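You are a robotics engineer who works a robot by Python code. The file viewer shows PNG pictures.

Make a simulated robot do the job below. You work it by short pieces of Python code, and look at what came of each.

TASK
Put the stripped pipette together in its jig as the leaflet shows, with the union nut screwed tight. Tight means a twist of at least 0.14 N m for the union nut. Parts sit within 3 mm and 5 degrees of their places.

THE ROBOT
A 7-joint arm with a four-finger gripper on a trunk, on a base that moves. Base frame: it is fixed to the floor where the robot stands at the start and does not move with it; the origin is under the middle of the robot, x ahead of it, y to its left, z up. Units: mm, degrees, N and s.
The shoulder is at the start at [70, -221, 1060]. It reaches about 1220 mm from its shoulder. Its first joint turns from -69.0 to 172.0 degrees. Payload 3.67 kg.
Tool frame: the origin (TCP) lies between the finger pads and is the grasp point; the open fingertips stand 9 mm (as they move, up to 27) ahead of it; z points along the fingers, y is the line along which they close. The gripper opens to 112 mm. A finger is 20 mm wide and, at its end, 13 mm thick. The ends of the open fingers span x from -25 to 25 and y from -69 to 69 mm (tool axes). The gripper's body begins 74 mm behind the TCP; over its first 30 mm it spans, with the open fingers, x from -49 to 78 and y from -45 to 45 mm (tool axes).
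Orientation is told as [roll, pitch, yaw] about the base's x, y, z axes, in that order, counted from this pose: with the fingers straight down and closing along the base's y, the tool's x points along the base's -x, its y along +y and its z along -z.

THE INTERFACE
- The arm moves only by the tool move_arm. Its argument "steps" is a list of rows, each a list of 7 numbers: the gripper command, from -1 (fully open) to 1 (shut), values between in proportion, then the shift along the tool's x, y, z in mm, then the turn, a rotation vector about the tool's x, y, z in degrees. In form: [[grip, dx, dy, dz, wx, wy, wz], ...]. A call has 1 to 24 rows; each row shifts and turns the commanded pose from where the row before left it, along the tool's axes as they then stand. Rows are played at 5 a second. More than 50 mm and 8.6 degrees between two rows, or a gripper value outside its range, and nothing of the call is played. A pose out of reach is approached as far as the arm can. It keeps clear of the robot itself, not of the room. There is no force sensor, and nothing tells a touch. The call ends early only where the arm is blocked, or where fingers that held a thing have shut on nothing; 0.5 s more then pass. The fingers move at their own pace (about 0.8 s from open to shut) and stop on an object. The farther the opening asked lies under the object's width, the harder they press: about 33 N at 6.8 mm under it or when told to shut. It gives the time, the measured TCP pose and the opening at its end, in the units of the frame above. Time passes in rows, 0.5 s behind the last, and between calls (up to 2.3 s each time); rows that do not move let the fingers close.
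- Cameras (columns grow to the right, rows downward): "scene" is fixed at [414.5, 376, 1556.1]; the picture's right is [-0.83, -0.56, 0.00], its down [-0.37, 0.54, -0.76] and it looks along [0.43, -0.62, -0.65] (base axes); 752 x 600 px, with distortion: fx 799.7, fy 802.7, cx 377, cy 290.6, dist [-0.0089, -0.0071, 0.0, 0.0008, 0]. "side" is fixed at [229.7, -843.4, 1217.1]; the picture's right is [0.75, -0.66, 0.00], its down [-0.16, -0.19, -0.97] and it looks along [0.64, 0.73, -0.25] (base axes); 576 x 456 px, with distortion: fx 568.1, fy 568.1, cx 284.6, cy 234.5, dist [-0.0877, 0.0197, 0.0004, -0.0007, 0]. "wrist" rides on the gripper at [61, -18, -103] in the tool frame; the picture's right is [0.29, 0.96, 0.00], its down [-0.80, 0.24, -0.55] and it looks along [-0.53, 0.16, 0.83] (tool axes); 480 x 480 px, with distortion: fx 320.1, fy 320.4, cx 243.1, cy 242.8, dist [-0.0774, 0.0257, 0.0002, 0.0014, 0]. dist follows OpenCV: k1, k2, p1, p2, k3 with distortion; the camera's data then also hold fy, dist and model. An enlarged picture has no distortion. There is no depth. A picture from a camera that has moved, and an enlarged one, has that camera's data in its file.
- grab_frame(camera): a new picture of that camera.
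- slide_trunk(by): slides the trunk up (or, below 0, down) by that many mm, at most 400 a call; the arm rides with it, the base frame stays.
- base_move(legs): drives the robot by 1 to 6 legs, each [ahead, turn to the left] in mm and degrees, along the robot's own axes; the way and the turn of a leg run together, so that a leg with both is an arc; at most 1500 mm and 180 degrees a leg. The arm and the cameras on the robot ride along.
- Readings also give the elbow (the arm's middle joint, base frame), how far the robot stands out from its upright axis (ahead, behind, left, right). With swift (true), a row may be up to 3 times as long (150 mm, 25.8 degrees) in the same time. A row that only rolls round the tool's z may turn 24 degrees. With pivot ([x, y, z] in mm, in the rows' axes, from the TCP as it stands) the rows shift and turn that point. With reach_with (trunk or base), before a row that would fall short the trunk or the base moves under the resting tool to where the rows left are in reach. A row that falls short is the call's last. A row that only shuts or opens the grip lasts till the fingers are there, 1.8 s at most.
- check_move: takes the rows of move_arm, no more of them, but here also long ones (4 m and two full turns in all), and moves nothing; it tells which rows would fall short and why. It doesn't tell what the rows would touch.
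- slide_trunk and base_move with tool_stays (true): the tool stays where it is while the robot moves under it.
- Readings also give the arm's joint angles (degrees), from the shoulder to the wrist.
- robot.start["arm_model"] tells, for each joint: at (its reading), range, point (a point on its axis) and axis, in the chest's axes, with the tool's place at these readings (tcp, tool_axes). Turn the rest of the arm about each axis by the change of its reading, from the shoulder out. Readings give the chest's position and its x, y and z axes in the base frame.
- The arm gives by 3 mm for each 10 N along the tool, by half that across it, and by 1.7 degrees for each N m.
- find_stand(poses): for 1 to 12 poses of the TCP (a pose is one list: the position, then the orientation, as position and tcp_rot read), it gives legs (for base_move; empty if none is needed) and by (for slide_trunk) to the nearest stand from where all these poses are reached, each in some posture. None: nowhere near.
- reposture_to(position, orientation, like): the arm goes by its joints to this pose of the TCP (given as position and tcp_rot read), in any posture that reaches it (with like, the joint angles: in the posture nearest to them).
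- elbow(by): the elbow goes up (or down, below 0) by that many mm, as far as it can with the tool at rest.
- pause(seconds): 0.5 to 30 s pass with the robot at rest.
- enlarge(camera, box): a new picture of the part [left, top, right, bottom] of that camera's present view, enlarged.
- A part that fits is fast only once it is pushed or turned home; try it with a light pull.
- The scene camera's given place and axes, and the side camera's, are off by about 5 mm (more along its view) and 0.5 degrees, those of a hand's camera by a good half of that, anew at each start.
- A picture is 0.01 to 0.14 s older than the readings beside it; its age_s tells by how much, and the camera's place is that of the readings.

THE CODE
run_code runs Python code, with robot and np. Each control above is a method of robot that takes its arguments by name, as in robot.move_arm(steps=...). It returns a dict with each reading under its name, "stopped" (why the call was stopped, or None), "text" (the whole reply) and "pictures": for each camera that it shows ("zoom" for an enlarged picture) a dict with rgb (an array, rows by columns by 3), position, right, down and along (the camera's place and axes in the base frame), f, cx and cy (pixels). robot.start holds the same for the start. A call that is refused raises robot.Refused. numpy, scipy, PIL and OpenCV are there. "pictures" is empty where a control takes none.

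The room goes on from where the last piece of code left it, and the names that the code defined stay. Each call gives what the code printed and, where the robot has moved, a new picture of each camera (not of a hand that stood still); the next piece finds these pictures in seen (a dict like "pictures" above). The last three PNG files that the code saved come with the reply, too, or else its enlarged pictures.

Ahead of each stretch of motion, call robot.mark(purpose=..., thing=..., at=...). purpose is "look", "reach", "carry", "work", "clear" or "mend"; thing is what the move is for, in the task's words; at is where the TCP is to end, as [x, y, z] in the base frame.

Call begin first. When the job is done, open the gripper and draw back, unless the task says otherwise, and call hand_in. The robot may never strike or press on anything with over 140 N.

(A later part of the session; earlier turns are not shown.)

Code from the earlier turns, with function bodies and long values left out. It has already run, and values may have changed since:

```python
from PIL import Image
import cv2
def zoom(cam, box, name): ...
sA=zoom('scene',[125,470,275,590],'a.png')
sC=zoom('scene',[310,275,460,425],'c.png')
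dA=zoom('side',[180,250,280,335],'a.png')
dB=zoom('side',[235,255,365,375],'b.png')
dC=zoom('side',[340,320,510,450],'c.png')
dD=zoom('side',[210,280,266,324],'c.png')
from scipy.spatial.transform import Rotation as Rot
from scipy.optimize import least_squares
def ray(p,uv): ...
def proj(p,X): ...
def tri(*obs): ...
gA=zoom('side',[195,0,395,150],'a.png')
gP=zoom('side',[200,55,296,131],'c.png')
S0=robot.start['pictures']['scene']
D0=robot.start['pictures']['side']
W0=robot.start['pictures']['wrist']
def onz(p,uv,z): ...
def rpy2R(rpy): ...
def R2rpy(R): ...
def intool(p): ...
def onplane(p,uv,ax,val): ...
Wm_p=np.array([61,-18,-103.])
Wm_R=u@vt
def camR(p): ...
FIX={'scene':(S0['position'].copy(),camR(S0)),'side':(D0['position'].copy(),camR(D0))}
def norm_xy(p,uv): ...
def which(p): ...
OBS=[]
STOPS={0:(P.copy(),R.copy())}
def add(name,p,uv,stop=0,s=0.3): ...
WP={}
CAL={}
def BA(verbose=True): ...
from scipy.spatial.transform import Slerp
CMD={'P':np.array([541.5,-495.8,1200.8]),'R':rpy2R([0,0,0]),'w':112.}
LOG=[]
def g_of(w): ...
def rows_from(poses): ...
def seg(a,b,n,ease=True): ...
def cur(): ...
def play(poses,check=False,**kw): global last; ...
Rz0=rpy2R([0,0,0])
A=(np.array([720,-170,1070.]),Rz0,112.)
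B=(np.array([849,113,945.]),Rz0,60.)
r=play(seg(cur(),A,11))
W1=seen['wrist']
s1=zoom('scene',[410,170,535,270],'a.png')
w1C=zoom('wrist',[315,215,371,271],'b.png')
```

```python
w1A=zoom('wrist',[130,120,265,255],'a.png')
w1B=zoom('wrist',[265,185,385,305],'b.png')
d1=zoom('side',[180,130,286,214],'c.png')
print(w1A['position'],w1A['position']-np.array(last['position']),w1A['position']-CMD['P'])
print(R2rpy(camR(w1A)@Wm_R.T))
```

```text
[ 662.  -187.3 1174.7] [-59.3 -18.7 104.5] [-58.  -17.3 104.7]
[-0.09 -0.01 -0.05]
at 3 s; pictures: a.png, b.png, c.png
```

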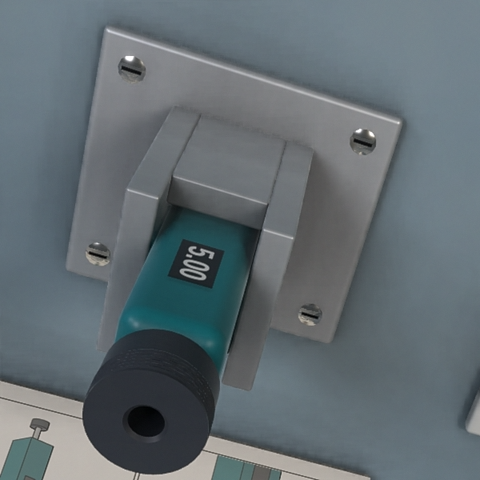

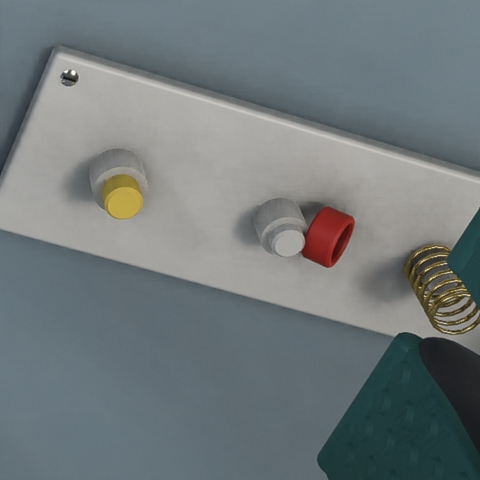

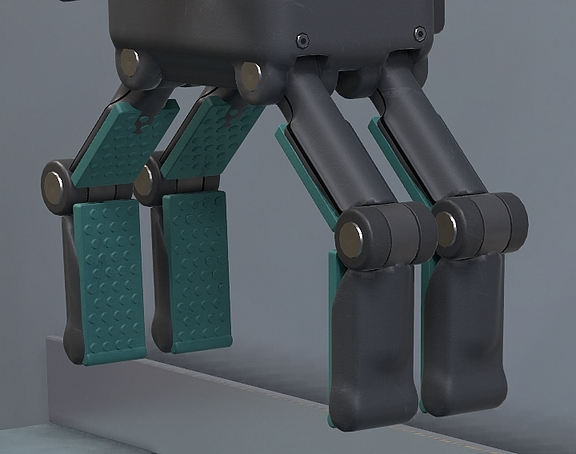

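```python
STOPS[1]=(np.array(last['position']),rpy2R([-0.08,0.05,-0.1]))
for k,p,uv in [('jig_s2',w1A,(131.5,68.5)),('jig_s1',w1A,(363,141)),('jig_s3',w1A,(97,254)),('hole',w1A,(144,423)),('trayA_s2',w1B,(69,78)),('yel_top',w1B,(124,202)),('peg_top',w1C,(196,266)),('spring_top',w1B,(455,313))]: add(k,p,uv,1,s=1 if k=='spring_top' else .3)
WP['jig_s4']=np.array([847,-171,804.]);add('jig_s4',w1A,(310,314),1);add('jig_s4',sC,(195,445))
for n,p,uv in [('t6',d1,(85,364)),('t7',d1,(146,357)),('t8',d1,(174,352)),('t9',d1,(231,344)),('t10',d1,(81,204)),('t11',d1,(138,201)),('t1',s1,(464,446)),('t2',s1,(361,408)),('t3',s1,(311,387)),('t4',s1,(211,350)),('t5',s1,(490,225))]: add(n,p,uv,1,s=0.6)
for n,p,uv,s in [('k+',gP,(57,61),0),('k-',gA,(373,181),0),('b+',gA,(121,52),0),('b-',gA,(257,28),0),('k+',d1,(53,187),1),('k-',d1,(350,239),1),('b+',d1,(128,62),1),('b-',d1,(251,78),1),('k-',s1,(534,174),1),('b-',s1,(427,97),1),('b+',s1,(241,270),1)]: add(n,p,uv,s,s=0.4)
TPAR0=np.array([24.8,5,9,-36, 28,62,-44, 32,24,-83, 55.9]);TPSD=np.array([.3,.5,.5,2, 5,5,5,5,5,5,.7])
def toolpts(t):
    xo,xi,zt,zb,kx,ky,kz,bx,by,bz,yt=t
    d={'t1':(xo,-yt,zt),'t2':(xi,-yt,zt),'t3':(-xi,-yt,zt),'t4':(-xo,-yt,zt),'t5':(xo,-55.9,zb),'t6':(xo,yt,zt),'t7':(xi,yt,zt),'t8':(-xi,yt,zt),'t9':(-xo,yt,zt),'t10':(xo,55.9,zb),'t11':(xi,55.9,zb),'k+':(kx,ky,kz),'k-':(kx,-ky,kz),'b+':(bx,by,bz),'b-':(bx,-by,bz)}
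    return {k:np.array(v) for k,v in d.items()}
def BA(verbose=True):
    names=list(WP);stops=list(STOPS);n0=18+6*len(stops);n1=n0+len(TPAR0)
    x0=np.concatenate([np.zeros(n1)]+[WP[n] for n in names])
    def unpack(x):
        cams={}
        for i,k in enumerate(FIX):
            d=x[6*i:6*i+6];cams[k]=(FIX[k][0]+FIX[k][1]@d[:3],FIX[k][1]@Rot.from_rotvec(d[3:],degrees=True).as_matrix())
        d=x[12:18];cams['wrist']=(Wm_p+d[:3],Wm_R@Rot.from_rotvec(d[3:],degrees=True).as_matrix())
        ss={}
        for i,s in enumerate(stops):
            d=x[18+6*i:24+6*i];ss[s]=(STOPS[s][0]+d[:3],Rot.from_rotvec(d[3:],degrees=True).as_matrix()@STOPS[s][1])
        return cams,ss,dict(zip(names,x[n1:].reshape(-1,3))),toolpts(TPAR0+x[n0:n1])
    pr=np.array([5,5,8,.5,.5,.5]*2+[3,3,3,.3,.3,.3]+[.4,.4,.4,.07,.07,.07]*len(stops)+list(TPSD))
    def res(x):
        cams,ss,pts,tp=unpack(x);r=[]
        for c,s,n,xy,sg in OBS:
            X=pts[n] if n in pts else ss[s][0]+ss[s][1]@tp[n]
            if c=='wrist': X=ss[s][1].T@(X-ss[s][0])
            v=cams[c][1].T@(X-cams[c][0]); r.append((v[:2]/v[2]-xy)/sg)
        zj=np.array([pts['jig_s%d'%i][2] for i in (1,2,3,4)]);zt=np.array([pts[k][2] for k in('trayA_s1','trayA_s2','trayB_s1','trayB_s2')])
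        return np.concatenate(r+[x[:n1]/pr,(zj-zj.mean())/.15,(zt-zt.mean())/.15])
    sol=least_squares(res,x0,loss='soft_l1',f_scale=2)
    cams,ss,pts,tp=unpack(sol.x);CAL.update(cams=cams,ss=ss,tp=tp);WP.update(pts)
    cov=np.linalg.inv(sol.jac.T@sol.jac);sd=np.sqrt(np.diag(cov))
    if verbose:
        print('cams',sol.x[:18].reshape(3,6));print('stops',sol.x[18:n0].reshape(-1,6));print('tool',TPAR0+sol.x[n0:n1])
        r=res(sol.x)[:2*len(OBS)].reshape(-1,2);print('rms',np.sqrt((r**2).mean()))
        for o,e in zip(OBS,r):
            if np.abs(e).max()>2: print('  big',o[:3],e)
        for n,s in zip(names,sd[n1:].reshape(-1,3)): print(n,pts[n],s)
BA()
```

```text
cams [[-3.88 -2.23  1.49  0.37 -0.13 -0.14]
 [ 3.77 -5.04  6.41 -0.05  0.02  0.17]
 [ 1.05 -1.51  3.62 -0.24 -0.16 -0.06]]
stops [[ 0.05  0.2   0.13  0.02 -0.05  0.04]
 [-0.11 -0.2  -0.16 -0.04  0.01 -0.03]]
tool [ 24.81   5.08   8.87 -35.87  25.25  68.87 -39.93  25.04  28.06 -77.23  55.52]
rms 0.5503435092946927
  big ('wrist', 0, 't5') [2.25 2.63]
jig_s1 [ 783.03 -166.6   804.97] [0.95 0.79 1.08]
jig_s2 [ 781.52 -244.45  804.99] [0.96 0.76 1.07]
hole [ 816.62 -206.66  946.38] [0.75 0.6  0.92]
pist_top [854.01 117.79 881.65] [1.13 1.24 1.16]
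yel_top [849.17 -62.11 826.77] [1.05 0.92 1.14]
peg_top [850.58  -2.06 822.98] [1.08 1.04 1.15]
trayA_s1 [825.76 146.81 806.81] [1.16 1.37 1.12]
trayA_s2 [820.91 -89.37 806.81] [1.02 0.89 1.11]
sleeve_top [ 843.07 -367.03  880.37] [1.   0.75 1.05]
nut_top [ 841.61 -436.95  822.67] [1.18 0.83 1.18]
cone_top [ 840.44 -507.16  905.56] [1.09 0.83 1.06]
trayB_s1 [ 815.85 -333.37  806.82] [1.09 0.79 1.12]
trayB_s2 [ 811.34 -539.2   806.76] [1.25 0.93 1.12]
spring_top [853.67  57.8  834.2 ] [1.46 1.41 1.68]
jig_s3 [ 849.75 -246.07  804.94] [1.1  0.82 1.08]
leafTL [1067.04 -129.56 1063.96] [2.08 1.62 1.89]
jig_s4 [ 851.18 -167.89  804.97] [1.1  0.84 1.09]
at 3 s; pictures: none, as the robot has not moved
```

```python
robot.mark(purpose='reach',thing='piston',at=[854,118,930])
B=(np.array([853,116.8,930.]),Rz0,44.)
r=play(seg(cur(),B,10))
def cal(p,pose=None):
    c=which(p);q=dict(p);o,M=CAL['cams'][c]
    if c=='wrist':
        Pp,Rr=pose if pose is not None else meas()
        o=Pp+Rr@o;M=Rr@M
    q['position']=o;q['right'],q['down'],q['along']=M.T;q['cam']=c
    return q
def meas(): return np.array(last['position']),rpy2R(last['tcp_rot'])
BASE={'scene':S0,'side':D0,'wrist':W0}
def zat(cam,X,half,name):
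    uv=proj(cal(BASE[cam]),np.array(X,float))[0];H,W=BASE[cam]['rgb'].shape[:2]
    hw=half*W/H
    u=np.clip(uv[0],hw,W-hw);v=np.clip(uv[1],half,H-half)
    return zoom(cam,[int(round(u-hw)),int(round(v-half)),int(round(u+hw)),int(round(v+half))],name)
w2=zat('wrist',WP['pist_top']-[0,0,15],110,'a.png')
d2=zat('side',WP['pist_top']+[0,0,25],55,'b.png')
s2=zat('scene',WP['pist_top']+[0,0,25],70,'c.png')
for p in (w2,d2,s2): print(proj(cal(p),WP['pist_top']))
```

```text
stopped None t 5.2 cmd [853.  116.8 930. ] [0. 0. 0.] | meas-cmd [ 2.  -0.1 -1.9] rot [-0.2, -0.1, 0.1] gap 44.4 
  q [130.8, -14.1, 21.0, 70.4, -8.4, -59.4, 28.4] chest [0.6, -1.3, 1060.2]
[[241.45 268.81]]
[[291.1  275.29]]
[[396.47 362.01]]
at 5 s; pictures: scene, wrist, side, a.png, b.png, c.png
```

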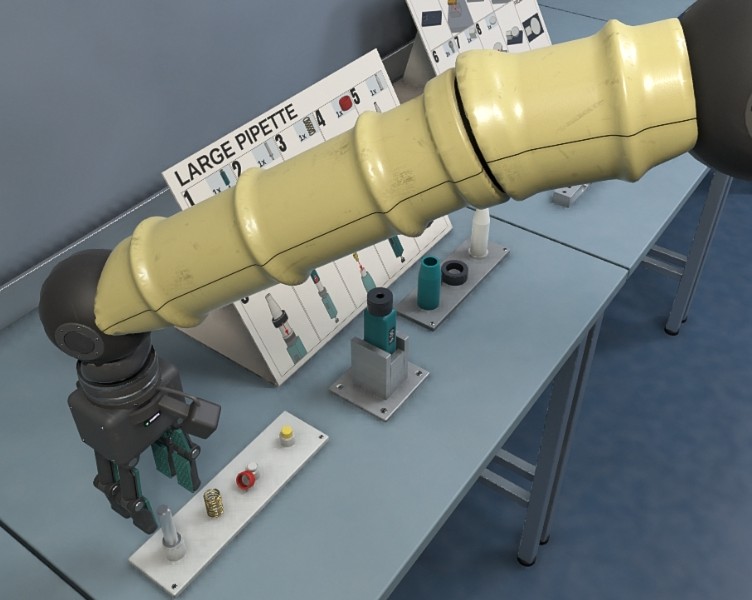

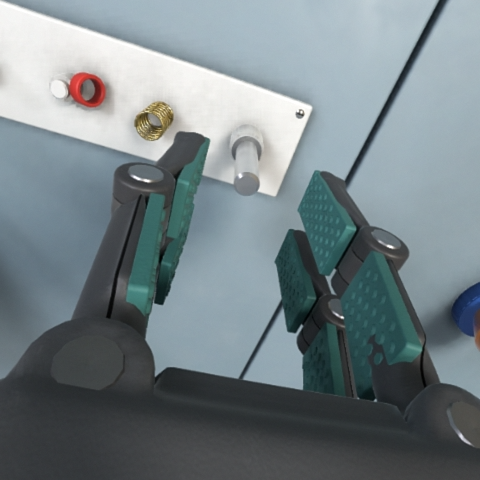

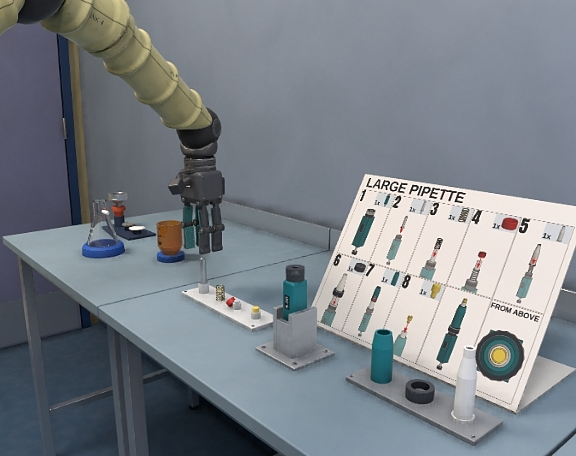

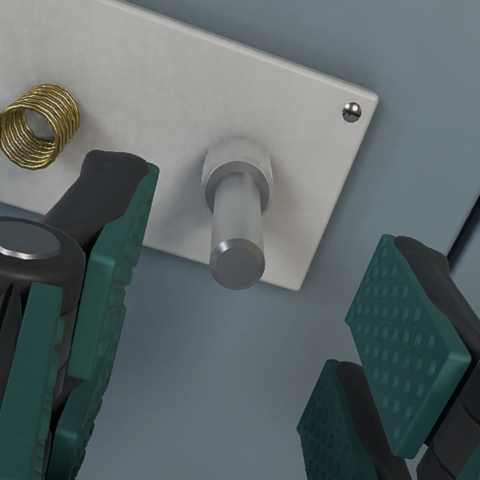

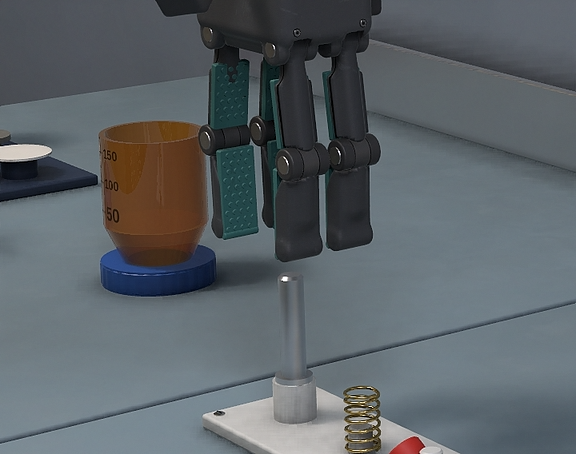

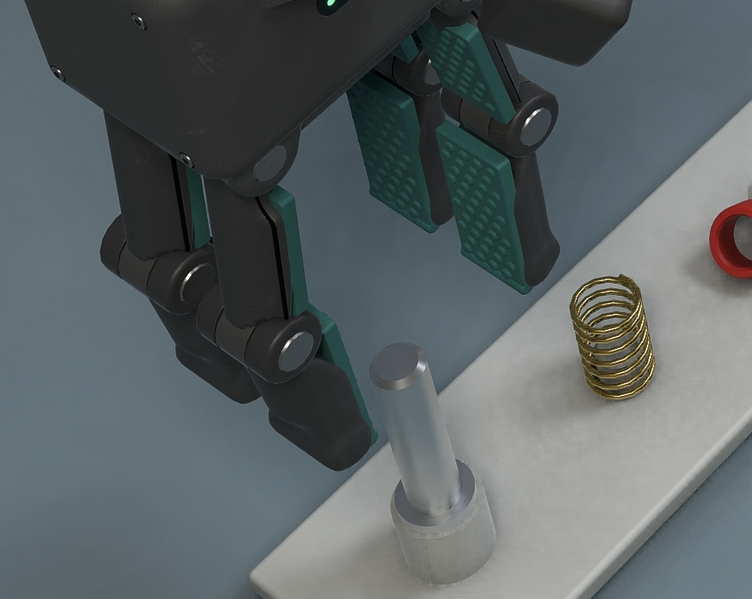

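```python
STOPS[2]=meas();POSE2=meas()
w2B=zoom('wrist',[40,55,115,130],'a.png')
w2C=zoom('wrist',[115,85,190,160],'b.png')
w2D=zoom('wrist',[205,115,290,200],'c.png')
_tp=toolpts
GAPS=[44.4]
def toolpts(t):
    d=_tp(t);k=d['k+'];b=d['b+'];L=np.hypot(k[1]-b[1],k[2]-b[2]);out=dict(d)
    for w in GAPS:
        dy=(111.8-w)/2;dz=b[2]+np.sqrt(L*L-(k[1]-dy-b[1])**2)-k[2]
        for n,X in d.items():
            if n[0]!='b': out[n+'@%s'%w]=X+[0,-np.sign(X[1])*dy,dz]
    return out
for k,p,uv in [('pist_top',w2,(236.5,269)),('trayA_s1',w2,(352,113))]: add(k,p,uv,2)
add('spring_top',w2,(29,139),2,s=1)
for n,p,uv in [('k+@44.4',d2,(206,139)),('k-@44.4',d2,(284,164)),('b+',d2,(208,37)),('b-',d2,(270,52)),('k+@44.4',s2,(296,352)),('k-@44.4',s2,(537,127)),('b+',s2,(270,164))]: add(n,p,uv,2,s=.4)
for n,p,uv in [('t1@44.4',s2,(526,294)),('t2@44.4',s2,(461,254)),('t3@44.4',s2,(432,233)),('t4@44.4',s2,(370,194))]: add(n,p,uv,2,s=.6)
for n,p,uv in [('t6@44.4',w2,(383,236)),('t7@44.4',w2,(345,321)),('t8@44.4',w2,(328,360)),('t9@44.4',w2,(297,430)),('t1@44.4',w2,(159,167))]: add(n,p,uv,2,s=1)
BA()
print('tool pose',CAL['ss'][2][0], 'piston in tool',CAL['ss'][2][1].T@(WP['pist_top']-CAL['ss'][2][0]))
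```

```text
cams [[-4.99 -2.46  3.81  0.4  -0.01 -0.14]
 [ 3.33 -4.51  6.23  0.    0.05  0.16]
 [ 1.46 -1.68  3.13 -0.2  -0.2  -0.03]]
stops [[ 0.1   0.27  0.11  0.03 -0.07  0.03]
 [ 0.   -0.43  0.04 -0.06  0.01 -0.05]
 [-0.16  0.12 -0.18  0.01 -0.01 -0.01]]
tool [ 24.87   5.07   8.88 -36.    25.54  68.92 -39.88  25.29  28.14 -77.25  55.96]
rms 0.6224325996689728
  big ('wrist', 0, 't5') [4.1  3.83]
  big ('wrist', 0, 't11') [-1.46  2.01]
jig_s1 [ 782.47 -167.48  805.86] [0.65 0.51 0.76]
jig_s2 [ 780.91 -245.25  805.87] [0.7  0.54 0.77]
hole [ 816.14 -207.37  946.98] [0.53 0.44 0.74]
pist_top [853.4  116.42 882.73] [0.51 0.43 0.83]
yel_top [848.52 -63.19 827.76] [0.64 0.49 0.83]
peg_top [849.94  -3.28 824.02] [0.63 0.5  0.83]
trayA_s1 [825.43 145.06 807.71] [0.54 0.5  0.79]
trayA_s2 [820.34 -90.39 807.72] [0.65 0.49 0.79]
sleeve_top [ 842.35 -367.68  881.04] [0.8  0.63 0.82]
nut_top [ 840.77 -437.58  823.48] [0.97 0.69 0.9 ]
cone_top [ 839.63 -507.67  906.16] [0.94 0.7  0.86]
trayB_s1 [ 815.11 -334.1   807.71] [0.85 0.64 0.79]
trayB_s2 [ 810.4  -539.72  807.64] [1.08 0.77 0.81]
spring_top [853.32  56.68 835.07] [0.81 0.66 1.42]
jig_s3 [ 849.03 -246.93  805.84] [0.81 0.6  0.77]
leafTL [1065.88 -130.55 1064.25] [1.77 1.45 1.66]
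jig_s4 [ 850.49 -168.84  805.86] [0.75 0.55 0.77]
tool pose [854.84 116.82 927.92] piston in tool [ 1.53 -0.24 45.19]
at 5 s; pictures: a.png, b.png, c.png
```

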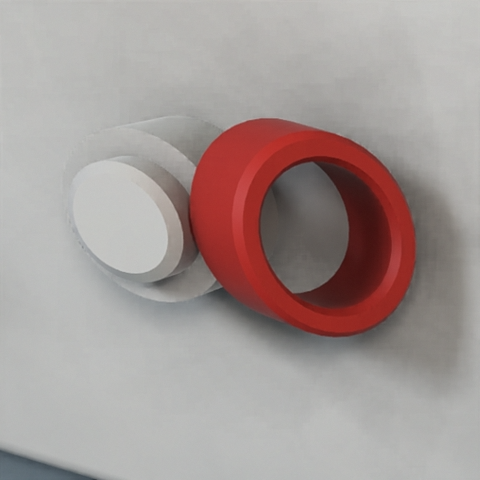

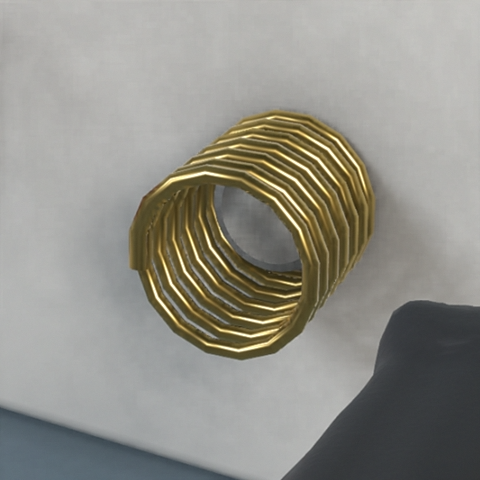

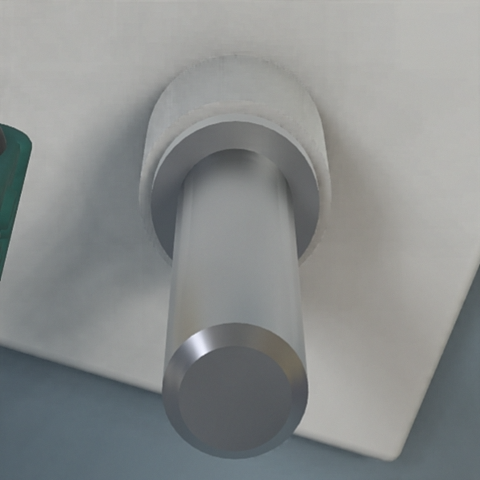

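```python
def basis(a):
    a=np.array(a,float);a/=np.linalg.norm(a);e=np.cross(a,[1,0,0] if abs(a[0])<.9 else [0,1,0]);e/=np.linalg.norm(e);return a,e,np.cross(a,e)
def circ(c,a,r,n=72):
    a,e,f=basis(a);t=np.linspace(0,2*np.pi,n,endpoint=False);return np.array(c)+r*(np.outer(np.cos(t),e)+np.outer(np.sin(t),f))
def overlay(q,items,name=None,col=(255,255,0)):
    im=np.ascontiguousarray(q['rgb'].copy())
    for c,a,prof in items:
        a=np.array(a,float)/np.linalg.norm(a)
        for h,r in prof:
            uv=proj(q,circ(np.array(c)+a*h,a,r));cv2.polylines(im,[np.round(uv*16).astype(np.int32)],True,col,1,cv2.LINE_AA,4)
    if name: Image.fromarray(im).save(name)
    return im
def hz(q,uv,xy):
    # height and side offset of a pixel at the vertical axis xy
    o,d=ray(q,uv);t=((np.array(xy[:2])-o[:2])@d[:2])/(d[:2]@d[:2]);X=o+t*d
    return round(X[2],2),round(float((d[0]*(xy[1]-X[1])-d[1]*(xy[0]-X[0]))/np.linalg.norm(d[:2])),2)
Z=[0,0,1]
for n,q,key,uvs in [('pist',dA,'pist_top',[(129,50),(161,50),(132,168),(165,168),(124,172),(173,172),(122,225),(177,225)]),
 ('boss',dB,'hole',[(234,47),(305,47),(235,92),(305,92)]),
 ('cone',dC,'cone_top',[(411,100),(454,102),(409,126),(452,130),(392,191),(457,195),(381,326),(449,330),(372,326),(452,331),(372,334)]),
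 ('nut',dC,'nut_top',[(217,229),(317,230),(218,263),(314,266),(235,226),(299,226)]),
 ('sleeve',dC,'sleeve_top',[(114,46),(172,46),(122,46),(165,46),(106,90),(177,90),(102,199),(174,199)]),
 ('yel',dD,'yel_top',[(437,285),(506,285),(437,325),(505,325),(422,385),(521,385)]),
 ('spring',dD,'spring_top',[(58,66),(151,66),(62,203),(154,203)]),
 ('peg',dD,'peg_top',[(249,214),(308,214),(237,235),(322,235),(238,293),(322,293)])]:
    print(n,[hz(cal(q),uv,WP[key]) for uv in uvs])
overlay(cal(w2D,CAL['ss'][2]),[(WP['pist_top'],Z,[(0,5),(-1.5,6.5),(-53,6.5),(-53,9.5)])],'a.png')
overlay(cal(sC),[(WP['hole'],Z,[(0,15),(0,4.3),(0,5.5),(-20,15)])],'b.png')
overlay(cal(sA),[(WP['pist_top'],Z,[(0,5),(-1.5,6.5),(-53,6.5),(-53,9.5)]),(WP['spring_top'],Z,[(0,9.5),(-28,9.5)])],'c.png');
```

```text
pist [(np.float64(879.48), -6.11), (np.float64(878.89), 6.21), (np.float64(831.11), -6.84), (np.float64(830.41), 5.99), (np.float64(829.64), -10.01), (np.float64(828.59), 9.05), (np.float64(807.67), -11.66), (np.float64(806.42), 9.83)]
boss [(np.float64(946.39), -14.8), (np.float64(946.5), 15.1), (np.float64(926.42), -14.41), (np.float64(926.55), 15.22)]
cone [(np.float64(905.39), -7.65), (np.float64(907.05), 7.77), (np.float64(894.58), -7.59), (np.float64(895.51), 7.95), (np.float64(866.47), -11.83), (np.float64(869.05), 11.83), (np.float64(807.72), -11.82), (np.float64(811.31), 13.4), (np.float64(807.09), -15.19), (np.float64(811.14), 14.53), (np.float64(803.57), -14.95)]
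nut [(np.float64(819.6), -20.28), (np.float64(824.93), 20.17), (np.float64(803.78), -19.09), (np.float64(808.23), 19.99), (np.float64(821.86), -12.99), (np.float64(825.55), 12.87)]
sleeve [(np.float64(880.11), -12.66), (np.float64(882.11), 12.34), (np.float64(880.34), -9.19), (np.float64(881.83), 9.34), (np.float64(858.89), -15.38), (np.float64(861.52), 15.41), (np.float64(805.6), -15.27), (np.float64(808.75), 16.44)]
yel [(np.float64(827.15), -5.74), (np.float64(826.85), 6.72), (np.float64(819.41), -5.87), (np.float64(819.11), 6.44), (np.float64(807.85), -8.79), (np.float64(807.39), 9.18)]
spring [(np.float64(836.41), -9.3), (np.float64(835.59), 8.8), (np.float64(807.88), -9.45), (np.float64(807.0), 8.57)]
peg [(np.float64(823.34), -5.26), (np.float64(822.93), 5.83), (np.float64(819.22), -7.62), (np.float64(818.62), 8.38), (np.float64(807.53), -7.72), (np.float64(806.92), 8.13)]
at 5 s; pictures: a.png, b.png, c.png
```

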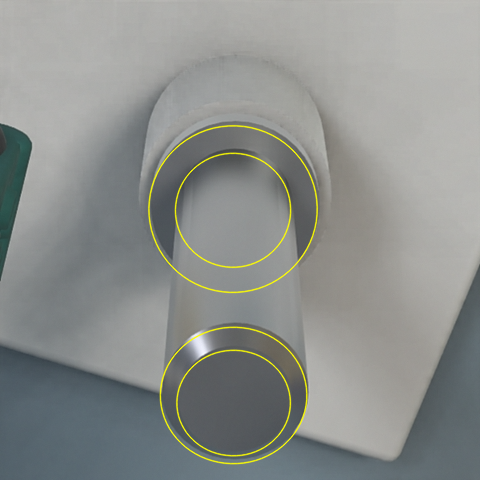

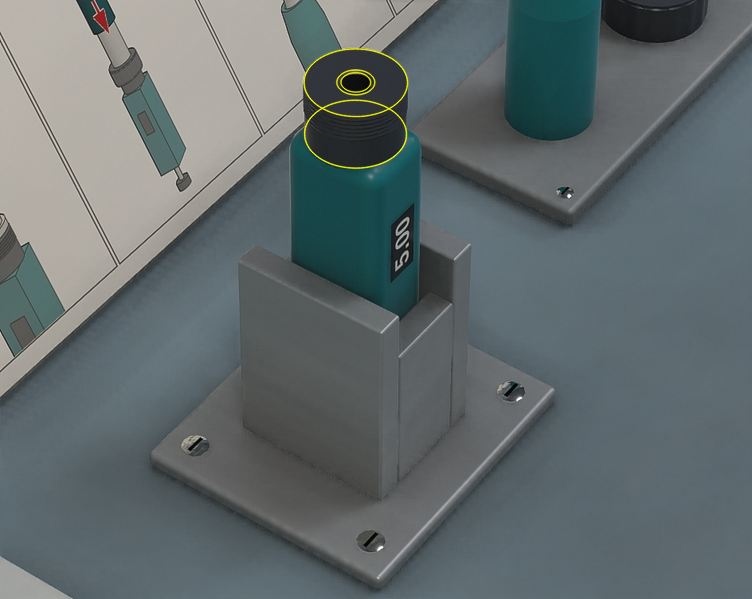

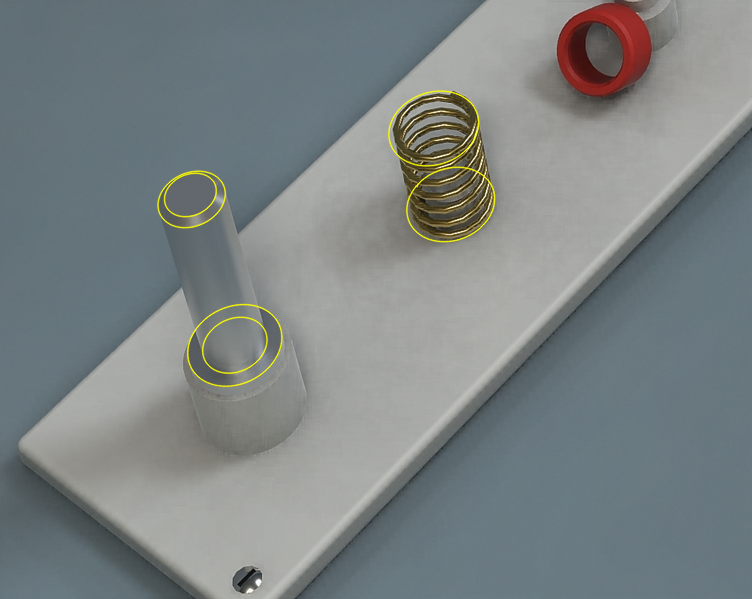

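```python
robot.mark(purpose='reach',thing='piston',at=[853.4,116.4,876])
r=play(seg(cur(),(np.array([851.7,116.5,878.]),Rz0,26.),5))
w3=zat('wrist',WP['pist_top']-[0,0,15],110,'a.png')
d3=zat('side',WP['pist_top']-[0,0,15],45,'b.png')
s3=zat('scene',WP['pist_top']-[0,0,15],60,'c.png')
PIST=[(0,4.9),(-1.5,6.35),(-53,6.35),(-53,9.5)]
overlay(cal(w3),[(WP['pist_top'],Z,PIST)],'a.png');
```

```text
stopped None t 6.6 cmd [851.7 116.5 878. ] [0. 0. 0.] | meas-cmd [ 1.2  1.4 -0.1] rot [-0.1, 0.0, 0.1] gap 26.0 
  q [128.1, -14.9, 20.0, 71.7, -8.6, -55.5, 28.6] chest [0.6, -1.0, 1060.2]
at 7 s; pictures: scene, wrist, side, b.png, c.png, a.png
```

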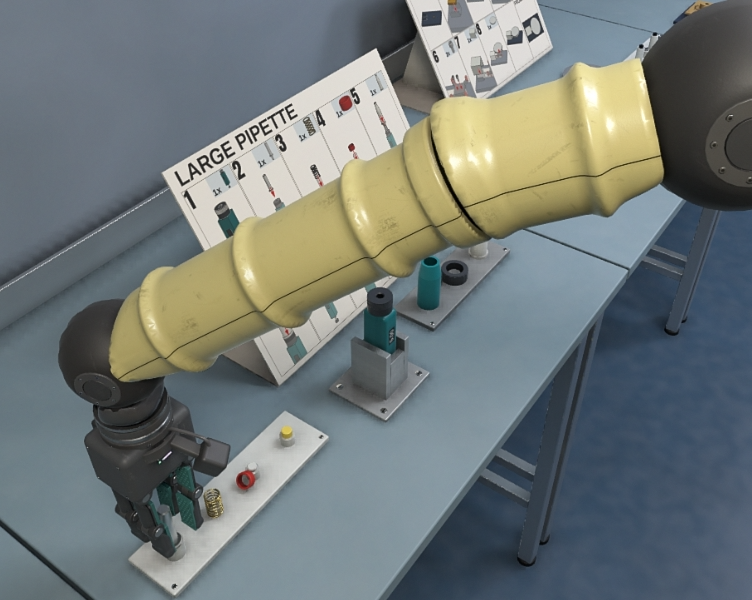

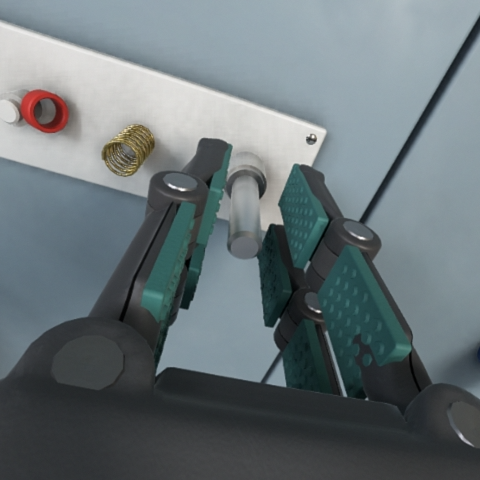

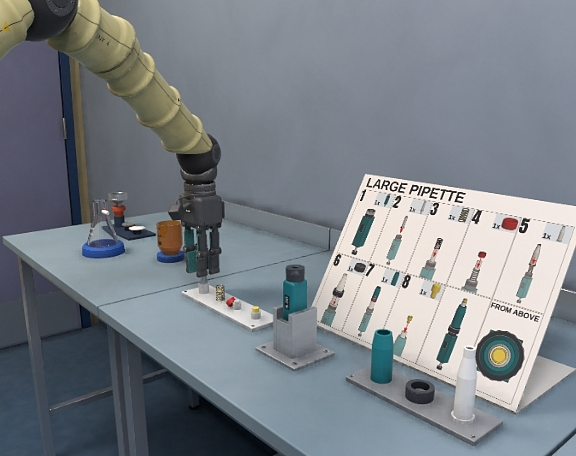

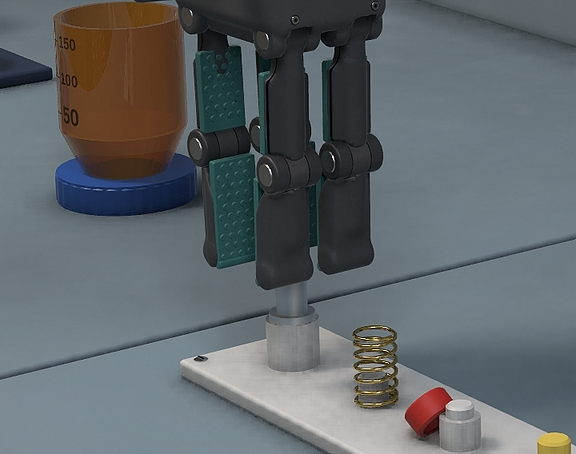

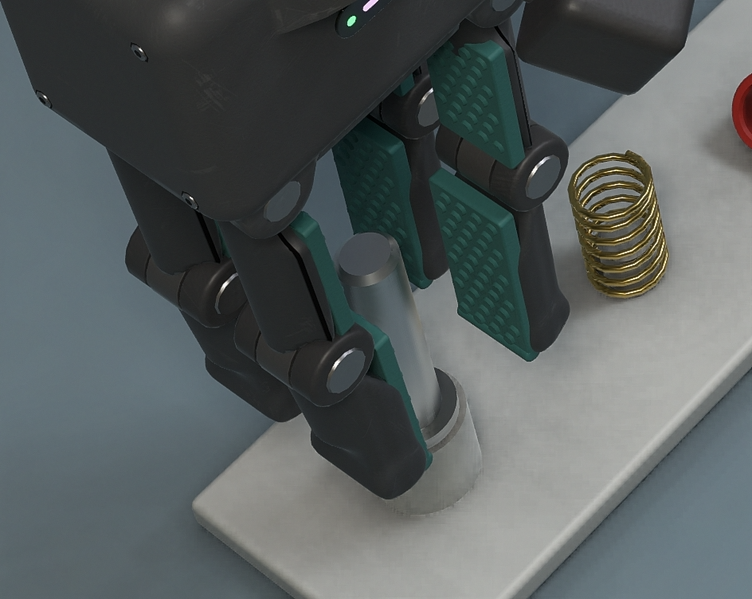

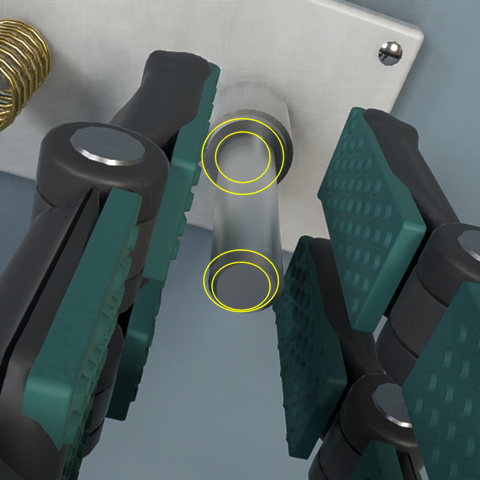

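```python
GAPS.append(26.0)
STOPS[0]=(np.array([541.5,-495.8,1200.8]),Rz0)
for i in (1,2,3): STOPS[i]=(LOG[i-1][0][0].copy(),Rz0)
OBS[:]=[o for o in OBS if not(o[0]=='wrist' and o[2]=='t5') and not(o[0]=='wrist' and o[2]=='pist_top')]
add('pist_top',w2D,(235.5,399),2);add('trayA_s1',w3,(390,53),3);add('pist_top',w3,(248,289),3,s=.5);add('peg_top',w2B,(121,216),2)
for n,p,uv in [('k+@26.0',d3,(196,149)),('k-@26.0',d3,(266,175)),('b+',d3,(185,19)),('b-',d3,(263,42)),('k+@26.0',s3,(347,370)),('k-@26.0',s3,(543,177)),('b+',s3,(282,202))]: add(n,p,uv,3,s=.3)
for n,p,uv in [('t1@26.0',s3,(530,361)),('t2@26.0',s3,(457,314))]: add(n,p,uv,3,s=.6)
for n,p,uv in [('t6@26.0',w3,(353,108)),('t7@26.0',w3,(317,196)),('t8@26.0',w3,(300,237)),('t1@26.0',w3,(220,67))]: add(n,p,uv,3,s=1)
BA()
print('tool pose',CAL['ss'][3][0], 'piston in tool',CAL['ss'][3][1].T@(WP['pist_top']-CAL['ss'][3][0]))
```

```text
cams [[-2.57 -3.11  2.65  0.36 -0.07 -0.13]
 [ 3.66 -4.13  6.53  0.03 -0.02  0.21]
 [ 1.74 -2.05  2.64 -0.2  -0.14 -0.01]]
stops [[-0.02  0.07 -0.11  0.01 -0.02 -0.  ]
 [ 0.05 -0.01  0.44 -0.02  0.05 -0.04]
 [ 0.5  -0.22 -1.15 -0.09 -0.06  0.04]
 [-0.67  0.16  0.39  0.04 -0.02 -0.  ]]
tool [ 24.84   5.09   8.9  -36.09  25.89  68.92 -39.85  25.58  28.11 -77.11  56.14]
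rms 0.5243371539389561
  big ('side', 2, 'b+') [-0.11 -2.08]
jig_s1 [ 780.91 -167.67  806.47] [0.59 0.45 0.73]
jig_s2 [ 779.39 -245.42  806.48] [0.64 0.48 0.73]
hole [ 814.69 -207.94  947.41] [0.5  0.39 0.72]
pist_top [851.57 116.27 883.44] [0.47 0.32 0.78]
yel_top [846.92 -63.29 828.41] [0.59 0.43 0.8 ]
peg_top [848.05  -3.22 824.72] [0.5  0.41 0.77]
trayA_s1 [823.82 144.91 808.29] [0.48 0.37 0.75]
trayA_s2 [818.77 -90.51 808.3 ] [0.59 0.43 0.75]
sleeve_top [ 840.81 -367.74  881.56] [0.74 0.58 0.79]
nut_top [ 839.23 -437.48  824.03] [0.9  0.64 0.86]
cone_top [ 838.11 -507.58  906.62] [0.87 0.64 0.83]
trayB_s1 [ 813.59 -334.11  808.29] [0.79 0.59 0.75]
trayB_s2 [ 808.92 -539.48  808.22] [0.99 0.7  0.76]
spring_top [851.57  56.49 836.06] [0.77 0.59 1.4 ]
jig_s3 [ 847.46 -247.    806.44] [0.74 0.54 0.73]
leafTL [1064.33 -130.81 1064.82] [1.78 1.46 1.7 ]
jig_s4 [ 848.92 -168.94  806.47] [0.68 0.5  0.74]
tool pose [851.03 116.66 878.39] piston in tool [-0.54 -0.39 -5.05]
at 7 s; pictures: none, as the robot has not moved
```

```python
robot.mark(purpose='reach',thing='piston',at=[852,116.3,878])
p=np.array([852.0,116.3,878.])
r=play([(p,Rz0,14.),(p,Rz0,0.),(p,Rz0,0.)])
w4=zat('wrist',WP['pist_top']-[0,0,15],110,'a.png')
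d4=zat('side',WP['pist_top']-[0,0,15],45,'b.png')
s4=zat('scene',WP['pist_top']-[0,0,15],60,'c.png')
```

```text
stopped None t 7.7 cmd [852.  116.3 878. ] [0. 0. 0.] | meas-cmd [ 0.3  0.  -0.5] rot [-0.1, 0.0, 0.1] gap 6.7 
  q [128.1, -14.8, 20.0, 71.8, -8.6, -55.4, 28.6] chest [0.7, -1.0, 1060.2]
at 8 s; pictures: scene, wrist, side, a.png, b.png, c.png
```

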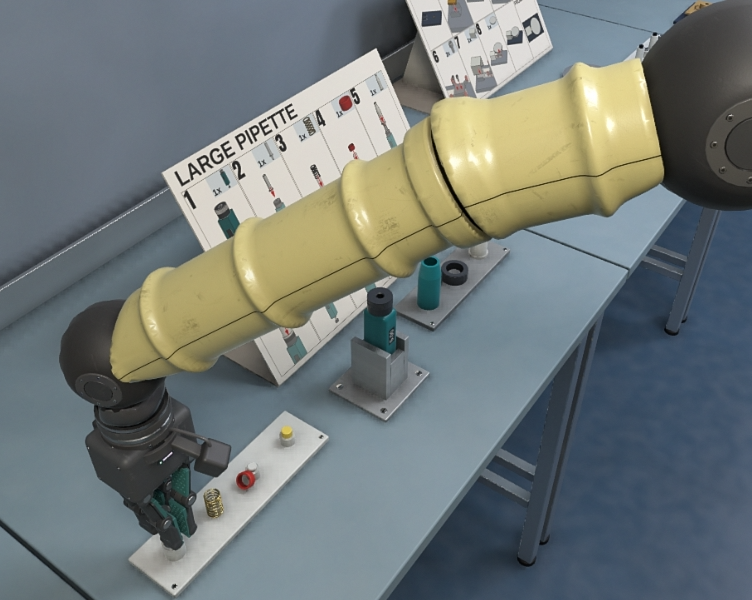

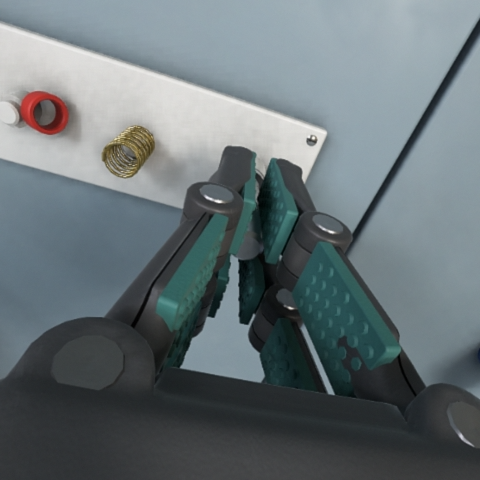

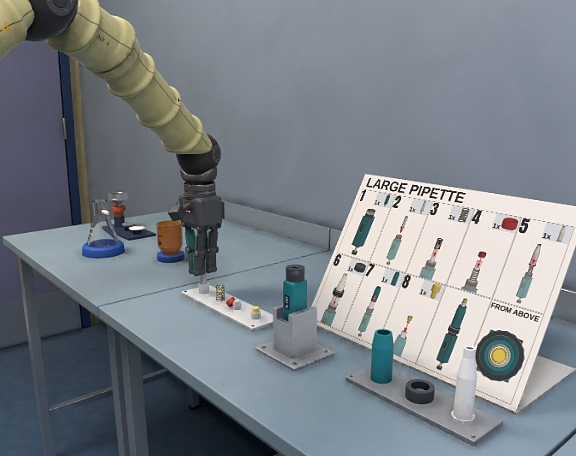

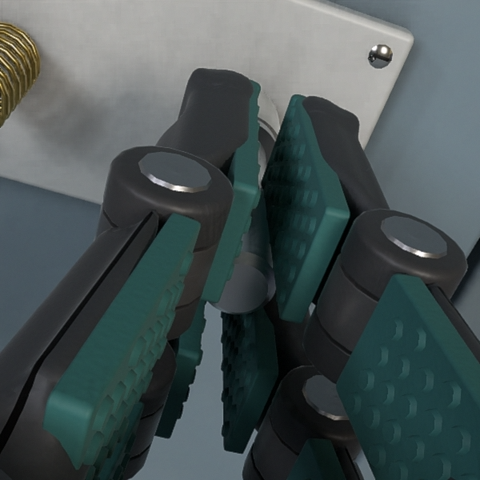

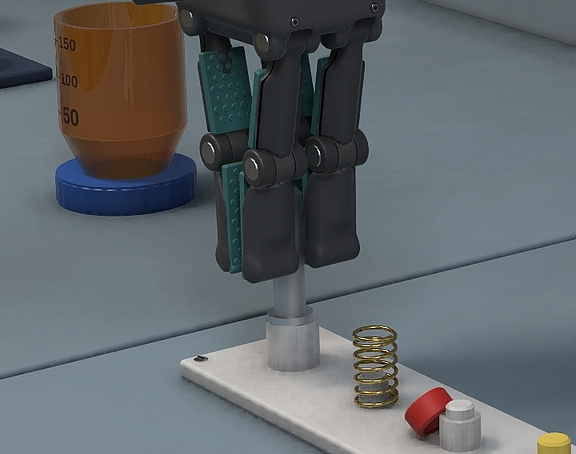

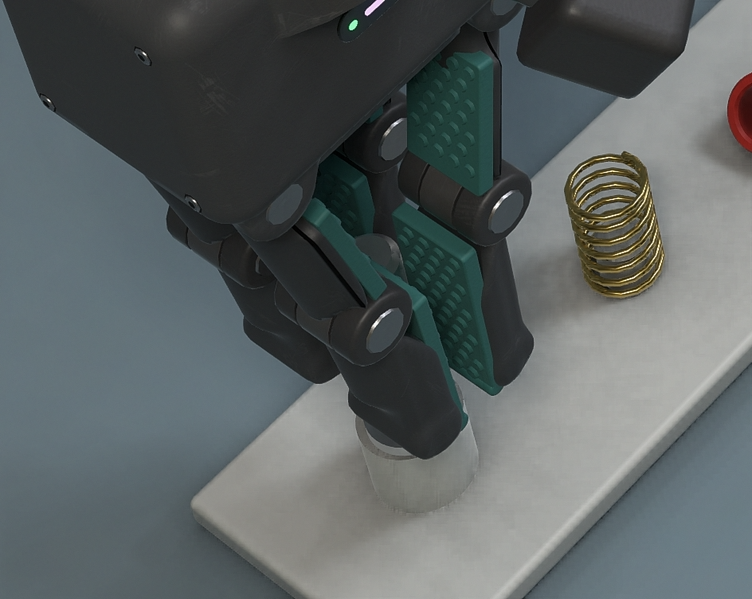

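```python
def path(pts,n,R1=None,w1=None,rad=40,rspan=(0,1),wspan=(0,1)):
    a=cur();pts=[a[0]]+[np.array(p,float) for p in pts];dense=[pts[0]]
    for i in range(1,len(pts)-1):
        u=pts[i-1]-pts[i];v=pts[i+1]-pts[i];lu,lv=np.linalg.norm(u),np.linalg.norm(v)
        p0=pts[i]+u/lu*min(rad,lu/2);p2=pts[i]+v/lv*min(rad,lv/2)
        for t in np.linspace(0,1,20): dense.append((1-t)**2*p0+2*t*(1-t)*pts[i]+t*t*p2)
    dense.append(pts[-1]);dense=np.array(dense);L=np.r_[0,np.cumsum(np.linalg.norm(np.diff(dense,axis=0),axis=1))]
    R1=a[1] if R1 is None else R1;w1=a[2] if w1 is None else w1;sl=Slerp([0,1],Rot.from_matrix([a[1],R1]));out=[]
    for i in range(1,n+1):
        t=i/n;s=0.25*t+0.75*(3*t*t-2*t**3)
        f=lambda sp: float(np.clip((t-sp[0])/(sp[1]-sp[0]),0,1))
        out.append((np.array([np.interp(s*L[-1],L,dense[:,k]) for k in range(3)]),sl(f(rspan)).as_matrix(),a[2]+(w1-a[2])*f(wspan)))
    return out
H=WP['hole'].copy()
robot.mark(purpose='carry',thing='piston',at=[H[0],H[1],1026])
ps=path([[852,116.3,950],[H[0]+5,H[1]+70,1048],[H[0],H[1],1026]],15)
print(np.array([p[0] for p in ps]))
r=play(ps)
d5=zat('side',H+[0,0,18],38,'b.png')
s5=zat('scene',H+[0,0,18],50,'c.png')
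```

```text
[[ 852.    116.3   888.71]
 [ 852.    116.3   906.49]
 [ 851.72  114.13  930.06]
 [ 849.74   98.49  953.46]
 [ 846.09   69.81  967.92]
 [ 841.94   37.18  980.5 ]
 [ 837.61    3.05  993.65]
 [ 833.2   -31.59 1007.01]
 [ 828.87  -65.73 1020.17]
 [ 824.72  -98.36 1032.74]
 [ 821.06 -129.47 1040.99]
 [ 818.36 -157.92 1040.54]
 [ 816.62 -180.82 1034.52]
 [ 815.42 -197.75 1029.2 ]
 [ 814.69 -207.94 1026.  ]]
stopped None t 11.2 cmd [ 814.69 -207.94 1026.  ] [0. 0. 0.] | meas-cmd [1.91 0.84 1.  ] rot [-0.1, 0.0, 0.1] gap 6.3 
  q [145.3, 8.6, 11.4, 88.3, -15.9, -59.3, 12.8] chest [0.9, 0.4, 1059.2]
at 11 s; pictures: scene, wrist, side, b.png, c.png
```

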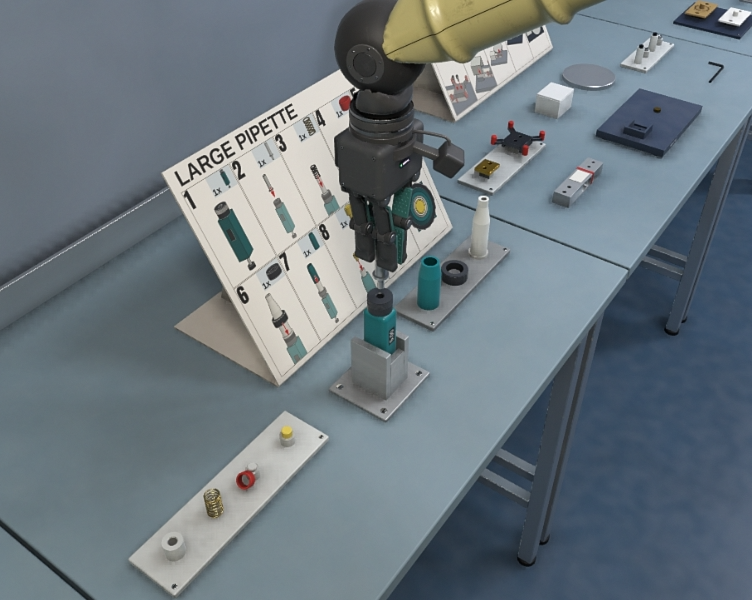

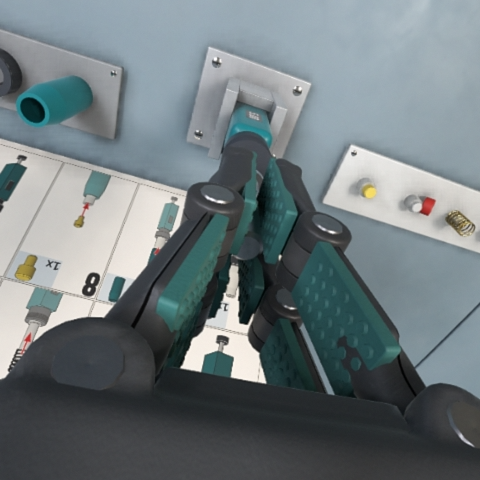

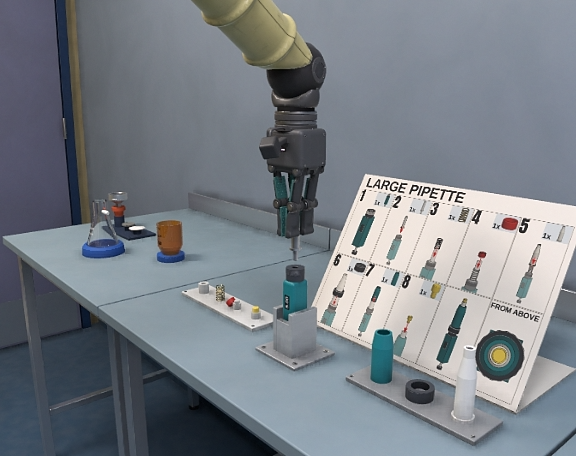

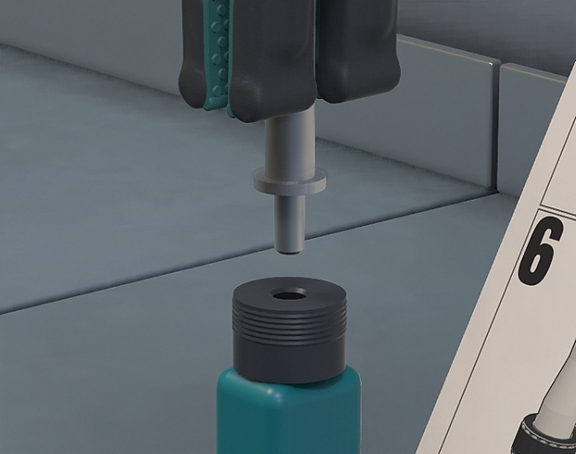

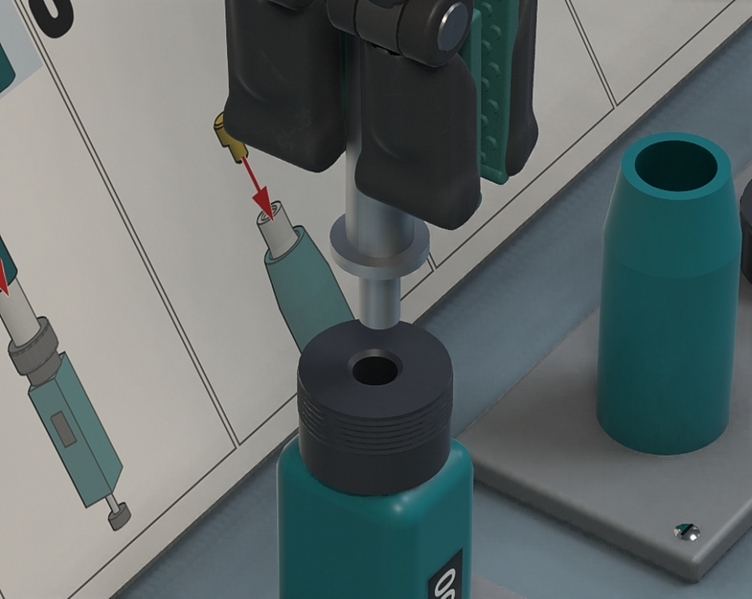

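```python
from scipy.ndimage import map_coordinates,gaussian_filter1d
def edges(q,xy,z0,z1,r,win=2.0):
    d=np.array(xy[:2])-q['position'][:2];d/=np.linalg.norm(d);n=np.array([d[1],-d[0]])
    s=np.arange(-r-win-1,r+win+1,0.05);zs=np.linspace(z0,z1,15)
    X=np.array([[xy[0]+n[0]*a,xy[1]+n[1]*a,z] for z in zs for a in s]);uv=proj(q,X)
    I=np.stack([map_coordinates(q['rgb'][...,c].astype(float),[uv[:,1],uv[:,0]],order=1) for c in range(3)],-1).reshape(len(zs),len(s),3)
    G=np.linalg.norm(gaussian_filter1d(I,3,axis=1,order=1),axis=2).mean(0)
    e=[]
    for sg in(-1,1):
        m=np.abs(s-sg*r)<win;e.append(s[m][np.argmax(G[m])])
    return n,(e[0]+e[1])/2,e[1]-e[0]
def axisxy(qs,xy,z0,z1,r,win=2.0,lab=''):
    E=[edges(q,xy,z0,z1,r,win) for q in qs]
    d=np.linalg.lstsq(np.array([e[0] for e in E]),np.array([e[1] for e in E]),rcond=None)[0]
    print(lab,'xy',np.array(xy[:2])+d,'offs',[round(float(e[1]),2) for e in E],'widths',[round(float(e[2]),2) for e in E]);return np.array(xy[:2])+d
qs=[cal(d5),cal(s5)]
print([hz(qs[0],uv,H) for uv in [(275,249),(305,249),(253,175),(253,186),(327,186)]])
b=axisxy(qs,H,930,936,15,lab='boss');b=axisxy(qs,H,938,946,15,lab='boss top')
a=axisxy(qs,H,961,965,3.9,lab='pin');axisxy(qs,H,976.5,978.5,9.5,lab='collar');axisxy(qs[:1],H,985,992,6.3,lab='rod');
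```

```text
[(np.float64(959.75), -3.86), (np.float64(959.77), 4.05), (np.float64(980.01), -9.62), (np.float64(977.02), -9.63), (np.float64(977.05), 9.78)]
boss xy [ 814.63 -207.59] offs [-0.27, -0.15] widths [29.55, 29.9]
boss top xy [ 814.67 -207.7 ] offs [-0.17, -0.12] widths [30.25, 30.55]
pin xy [ 814.98 -207.84] offs [0.15, -0.3] widths [7.4, 10.0]
collar xy [ 815.01 -207.48] offs [-0.07, -0.52] widths [18.95, 21.45]
rod xy [ 814.69 -207.94] offs [0.0] widths [12.9]
at 11 s; pictures: none, as the robot has not moved
```

```python
axisxy(qs,H+[-.4,-.7,0],961,965,3.9,win=.7,lab='pin');axisxy(qs,H+[-.4,-.7,0],977.5,979,9.5,win=.7,lab='collar')
H[:2]=[814.65,-207.65]
p=CMD['P']+[0.4,0.9,0]
robot.mark(purpose='carry',thing='piston',at=[p[0],p[1],998])
ps=[(np.array([p[0],p[1],z]),Rz0,0.) for z in (1021,1017,1014,1011,1007,1002,998)]
r=play(ps)
d5=zat('side',H+[0,0,18],38,'b.png')
s5=zat('scene',H+[0,0,18],50,'c.png')
```

```text
pin xy [ 814.22 -208.68] offs [-0.03, 0.07] widths [7.35, 7.85]
collar xy [ 814.09 -208.49] offs [-0.25, 0.08] widths [19.0, 18.75]
stopped None t 12.8 cmd [ 815.09 -207.04  998.  ] [0. 0. 0.] | meas-cmd [ 0.31  2.44 -1.  ] rot [-0.2, 0.0, 0.1] gap 6.3 
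  q [143.7, 8.3, 11.1, 89.4, -16.1, -56.6, 13.1] chest [0.9, 0.5, 1059.2]
at 13 s; pictures: scene, wrist, side, b.png, c.png
```

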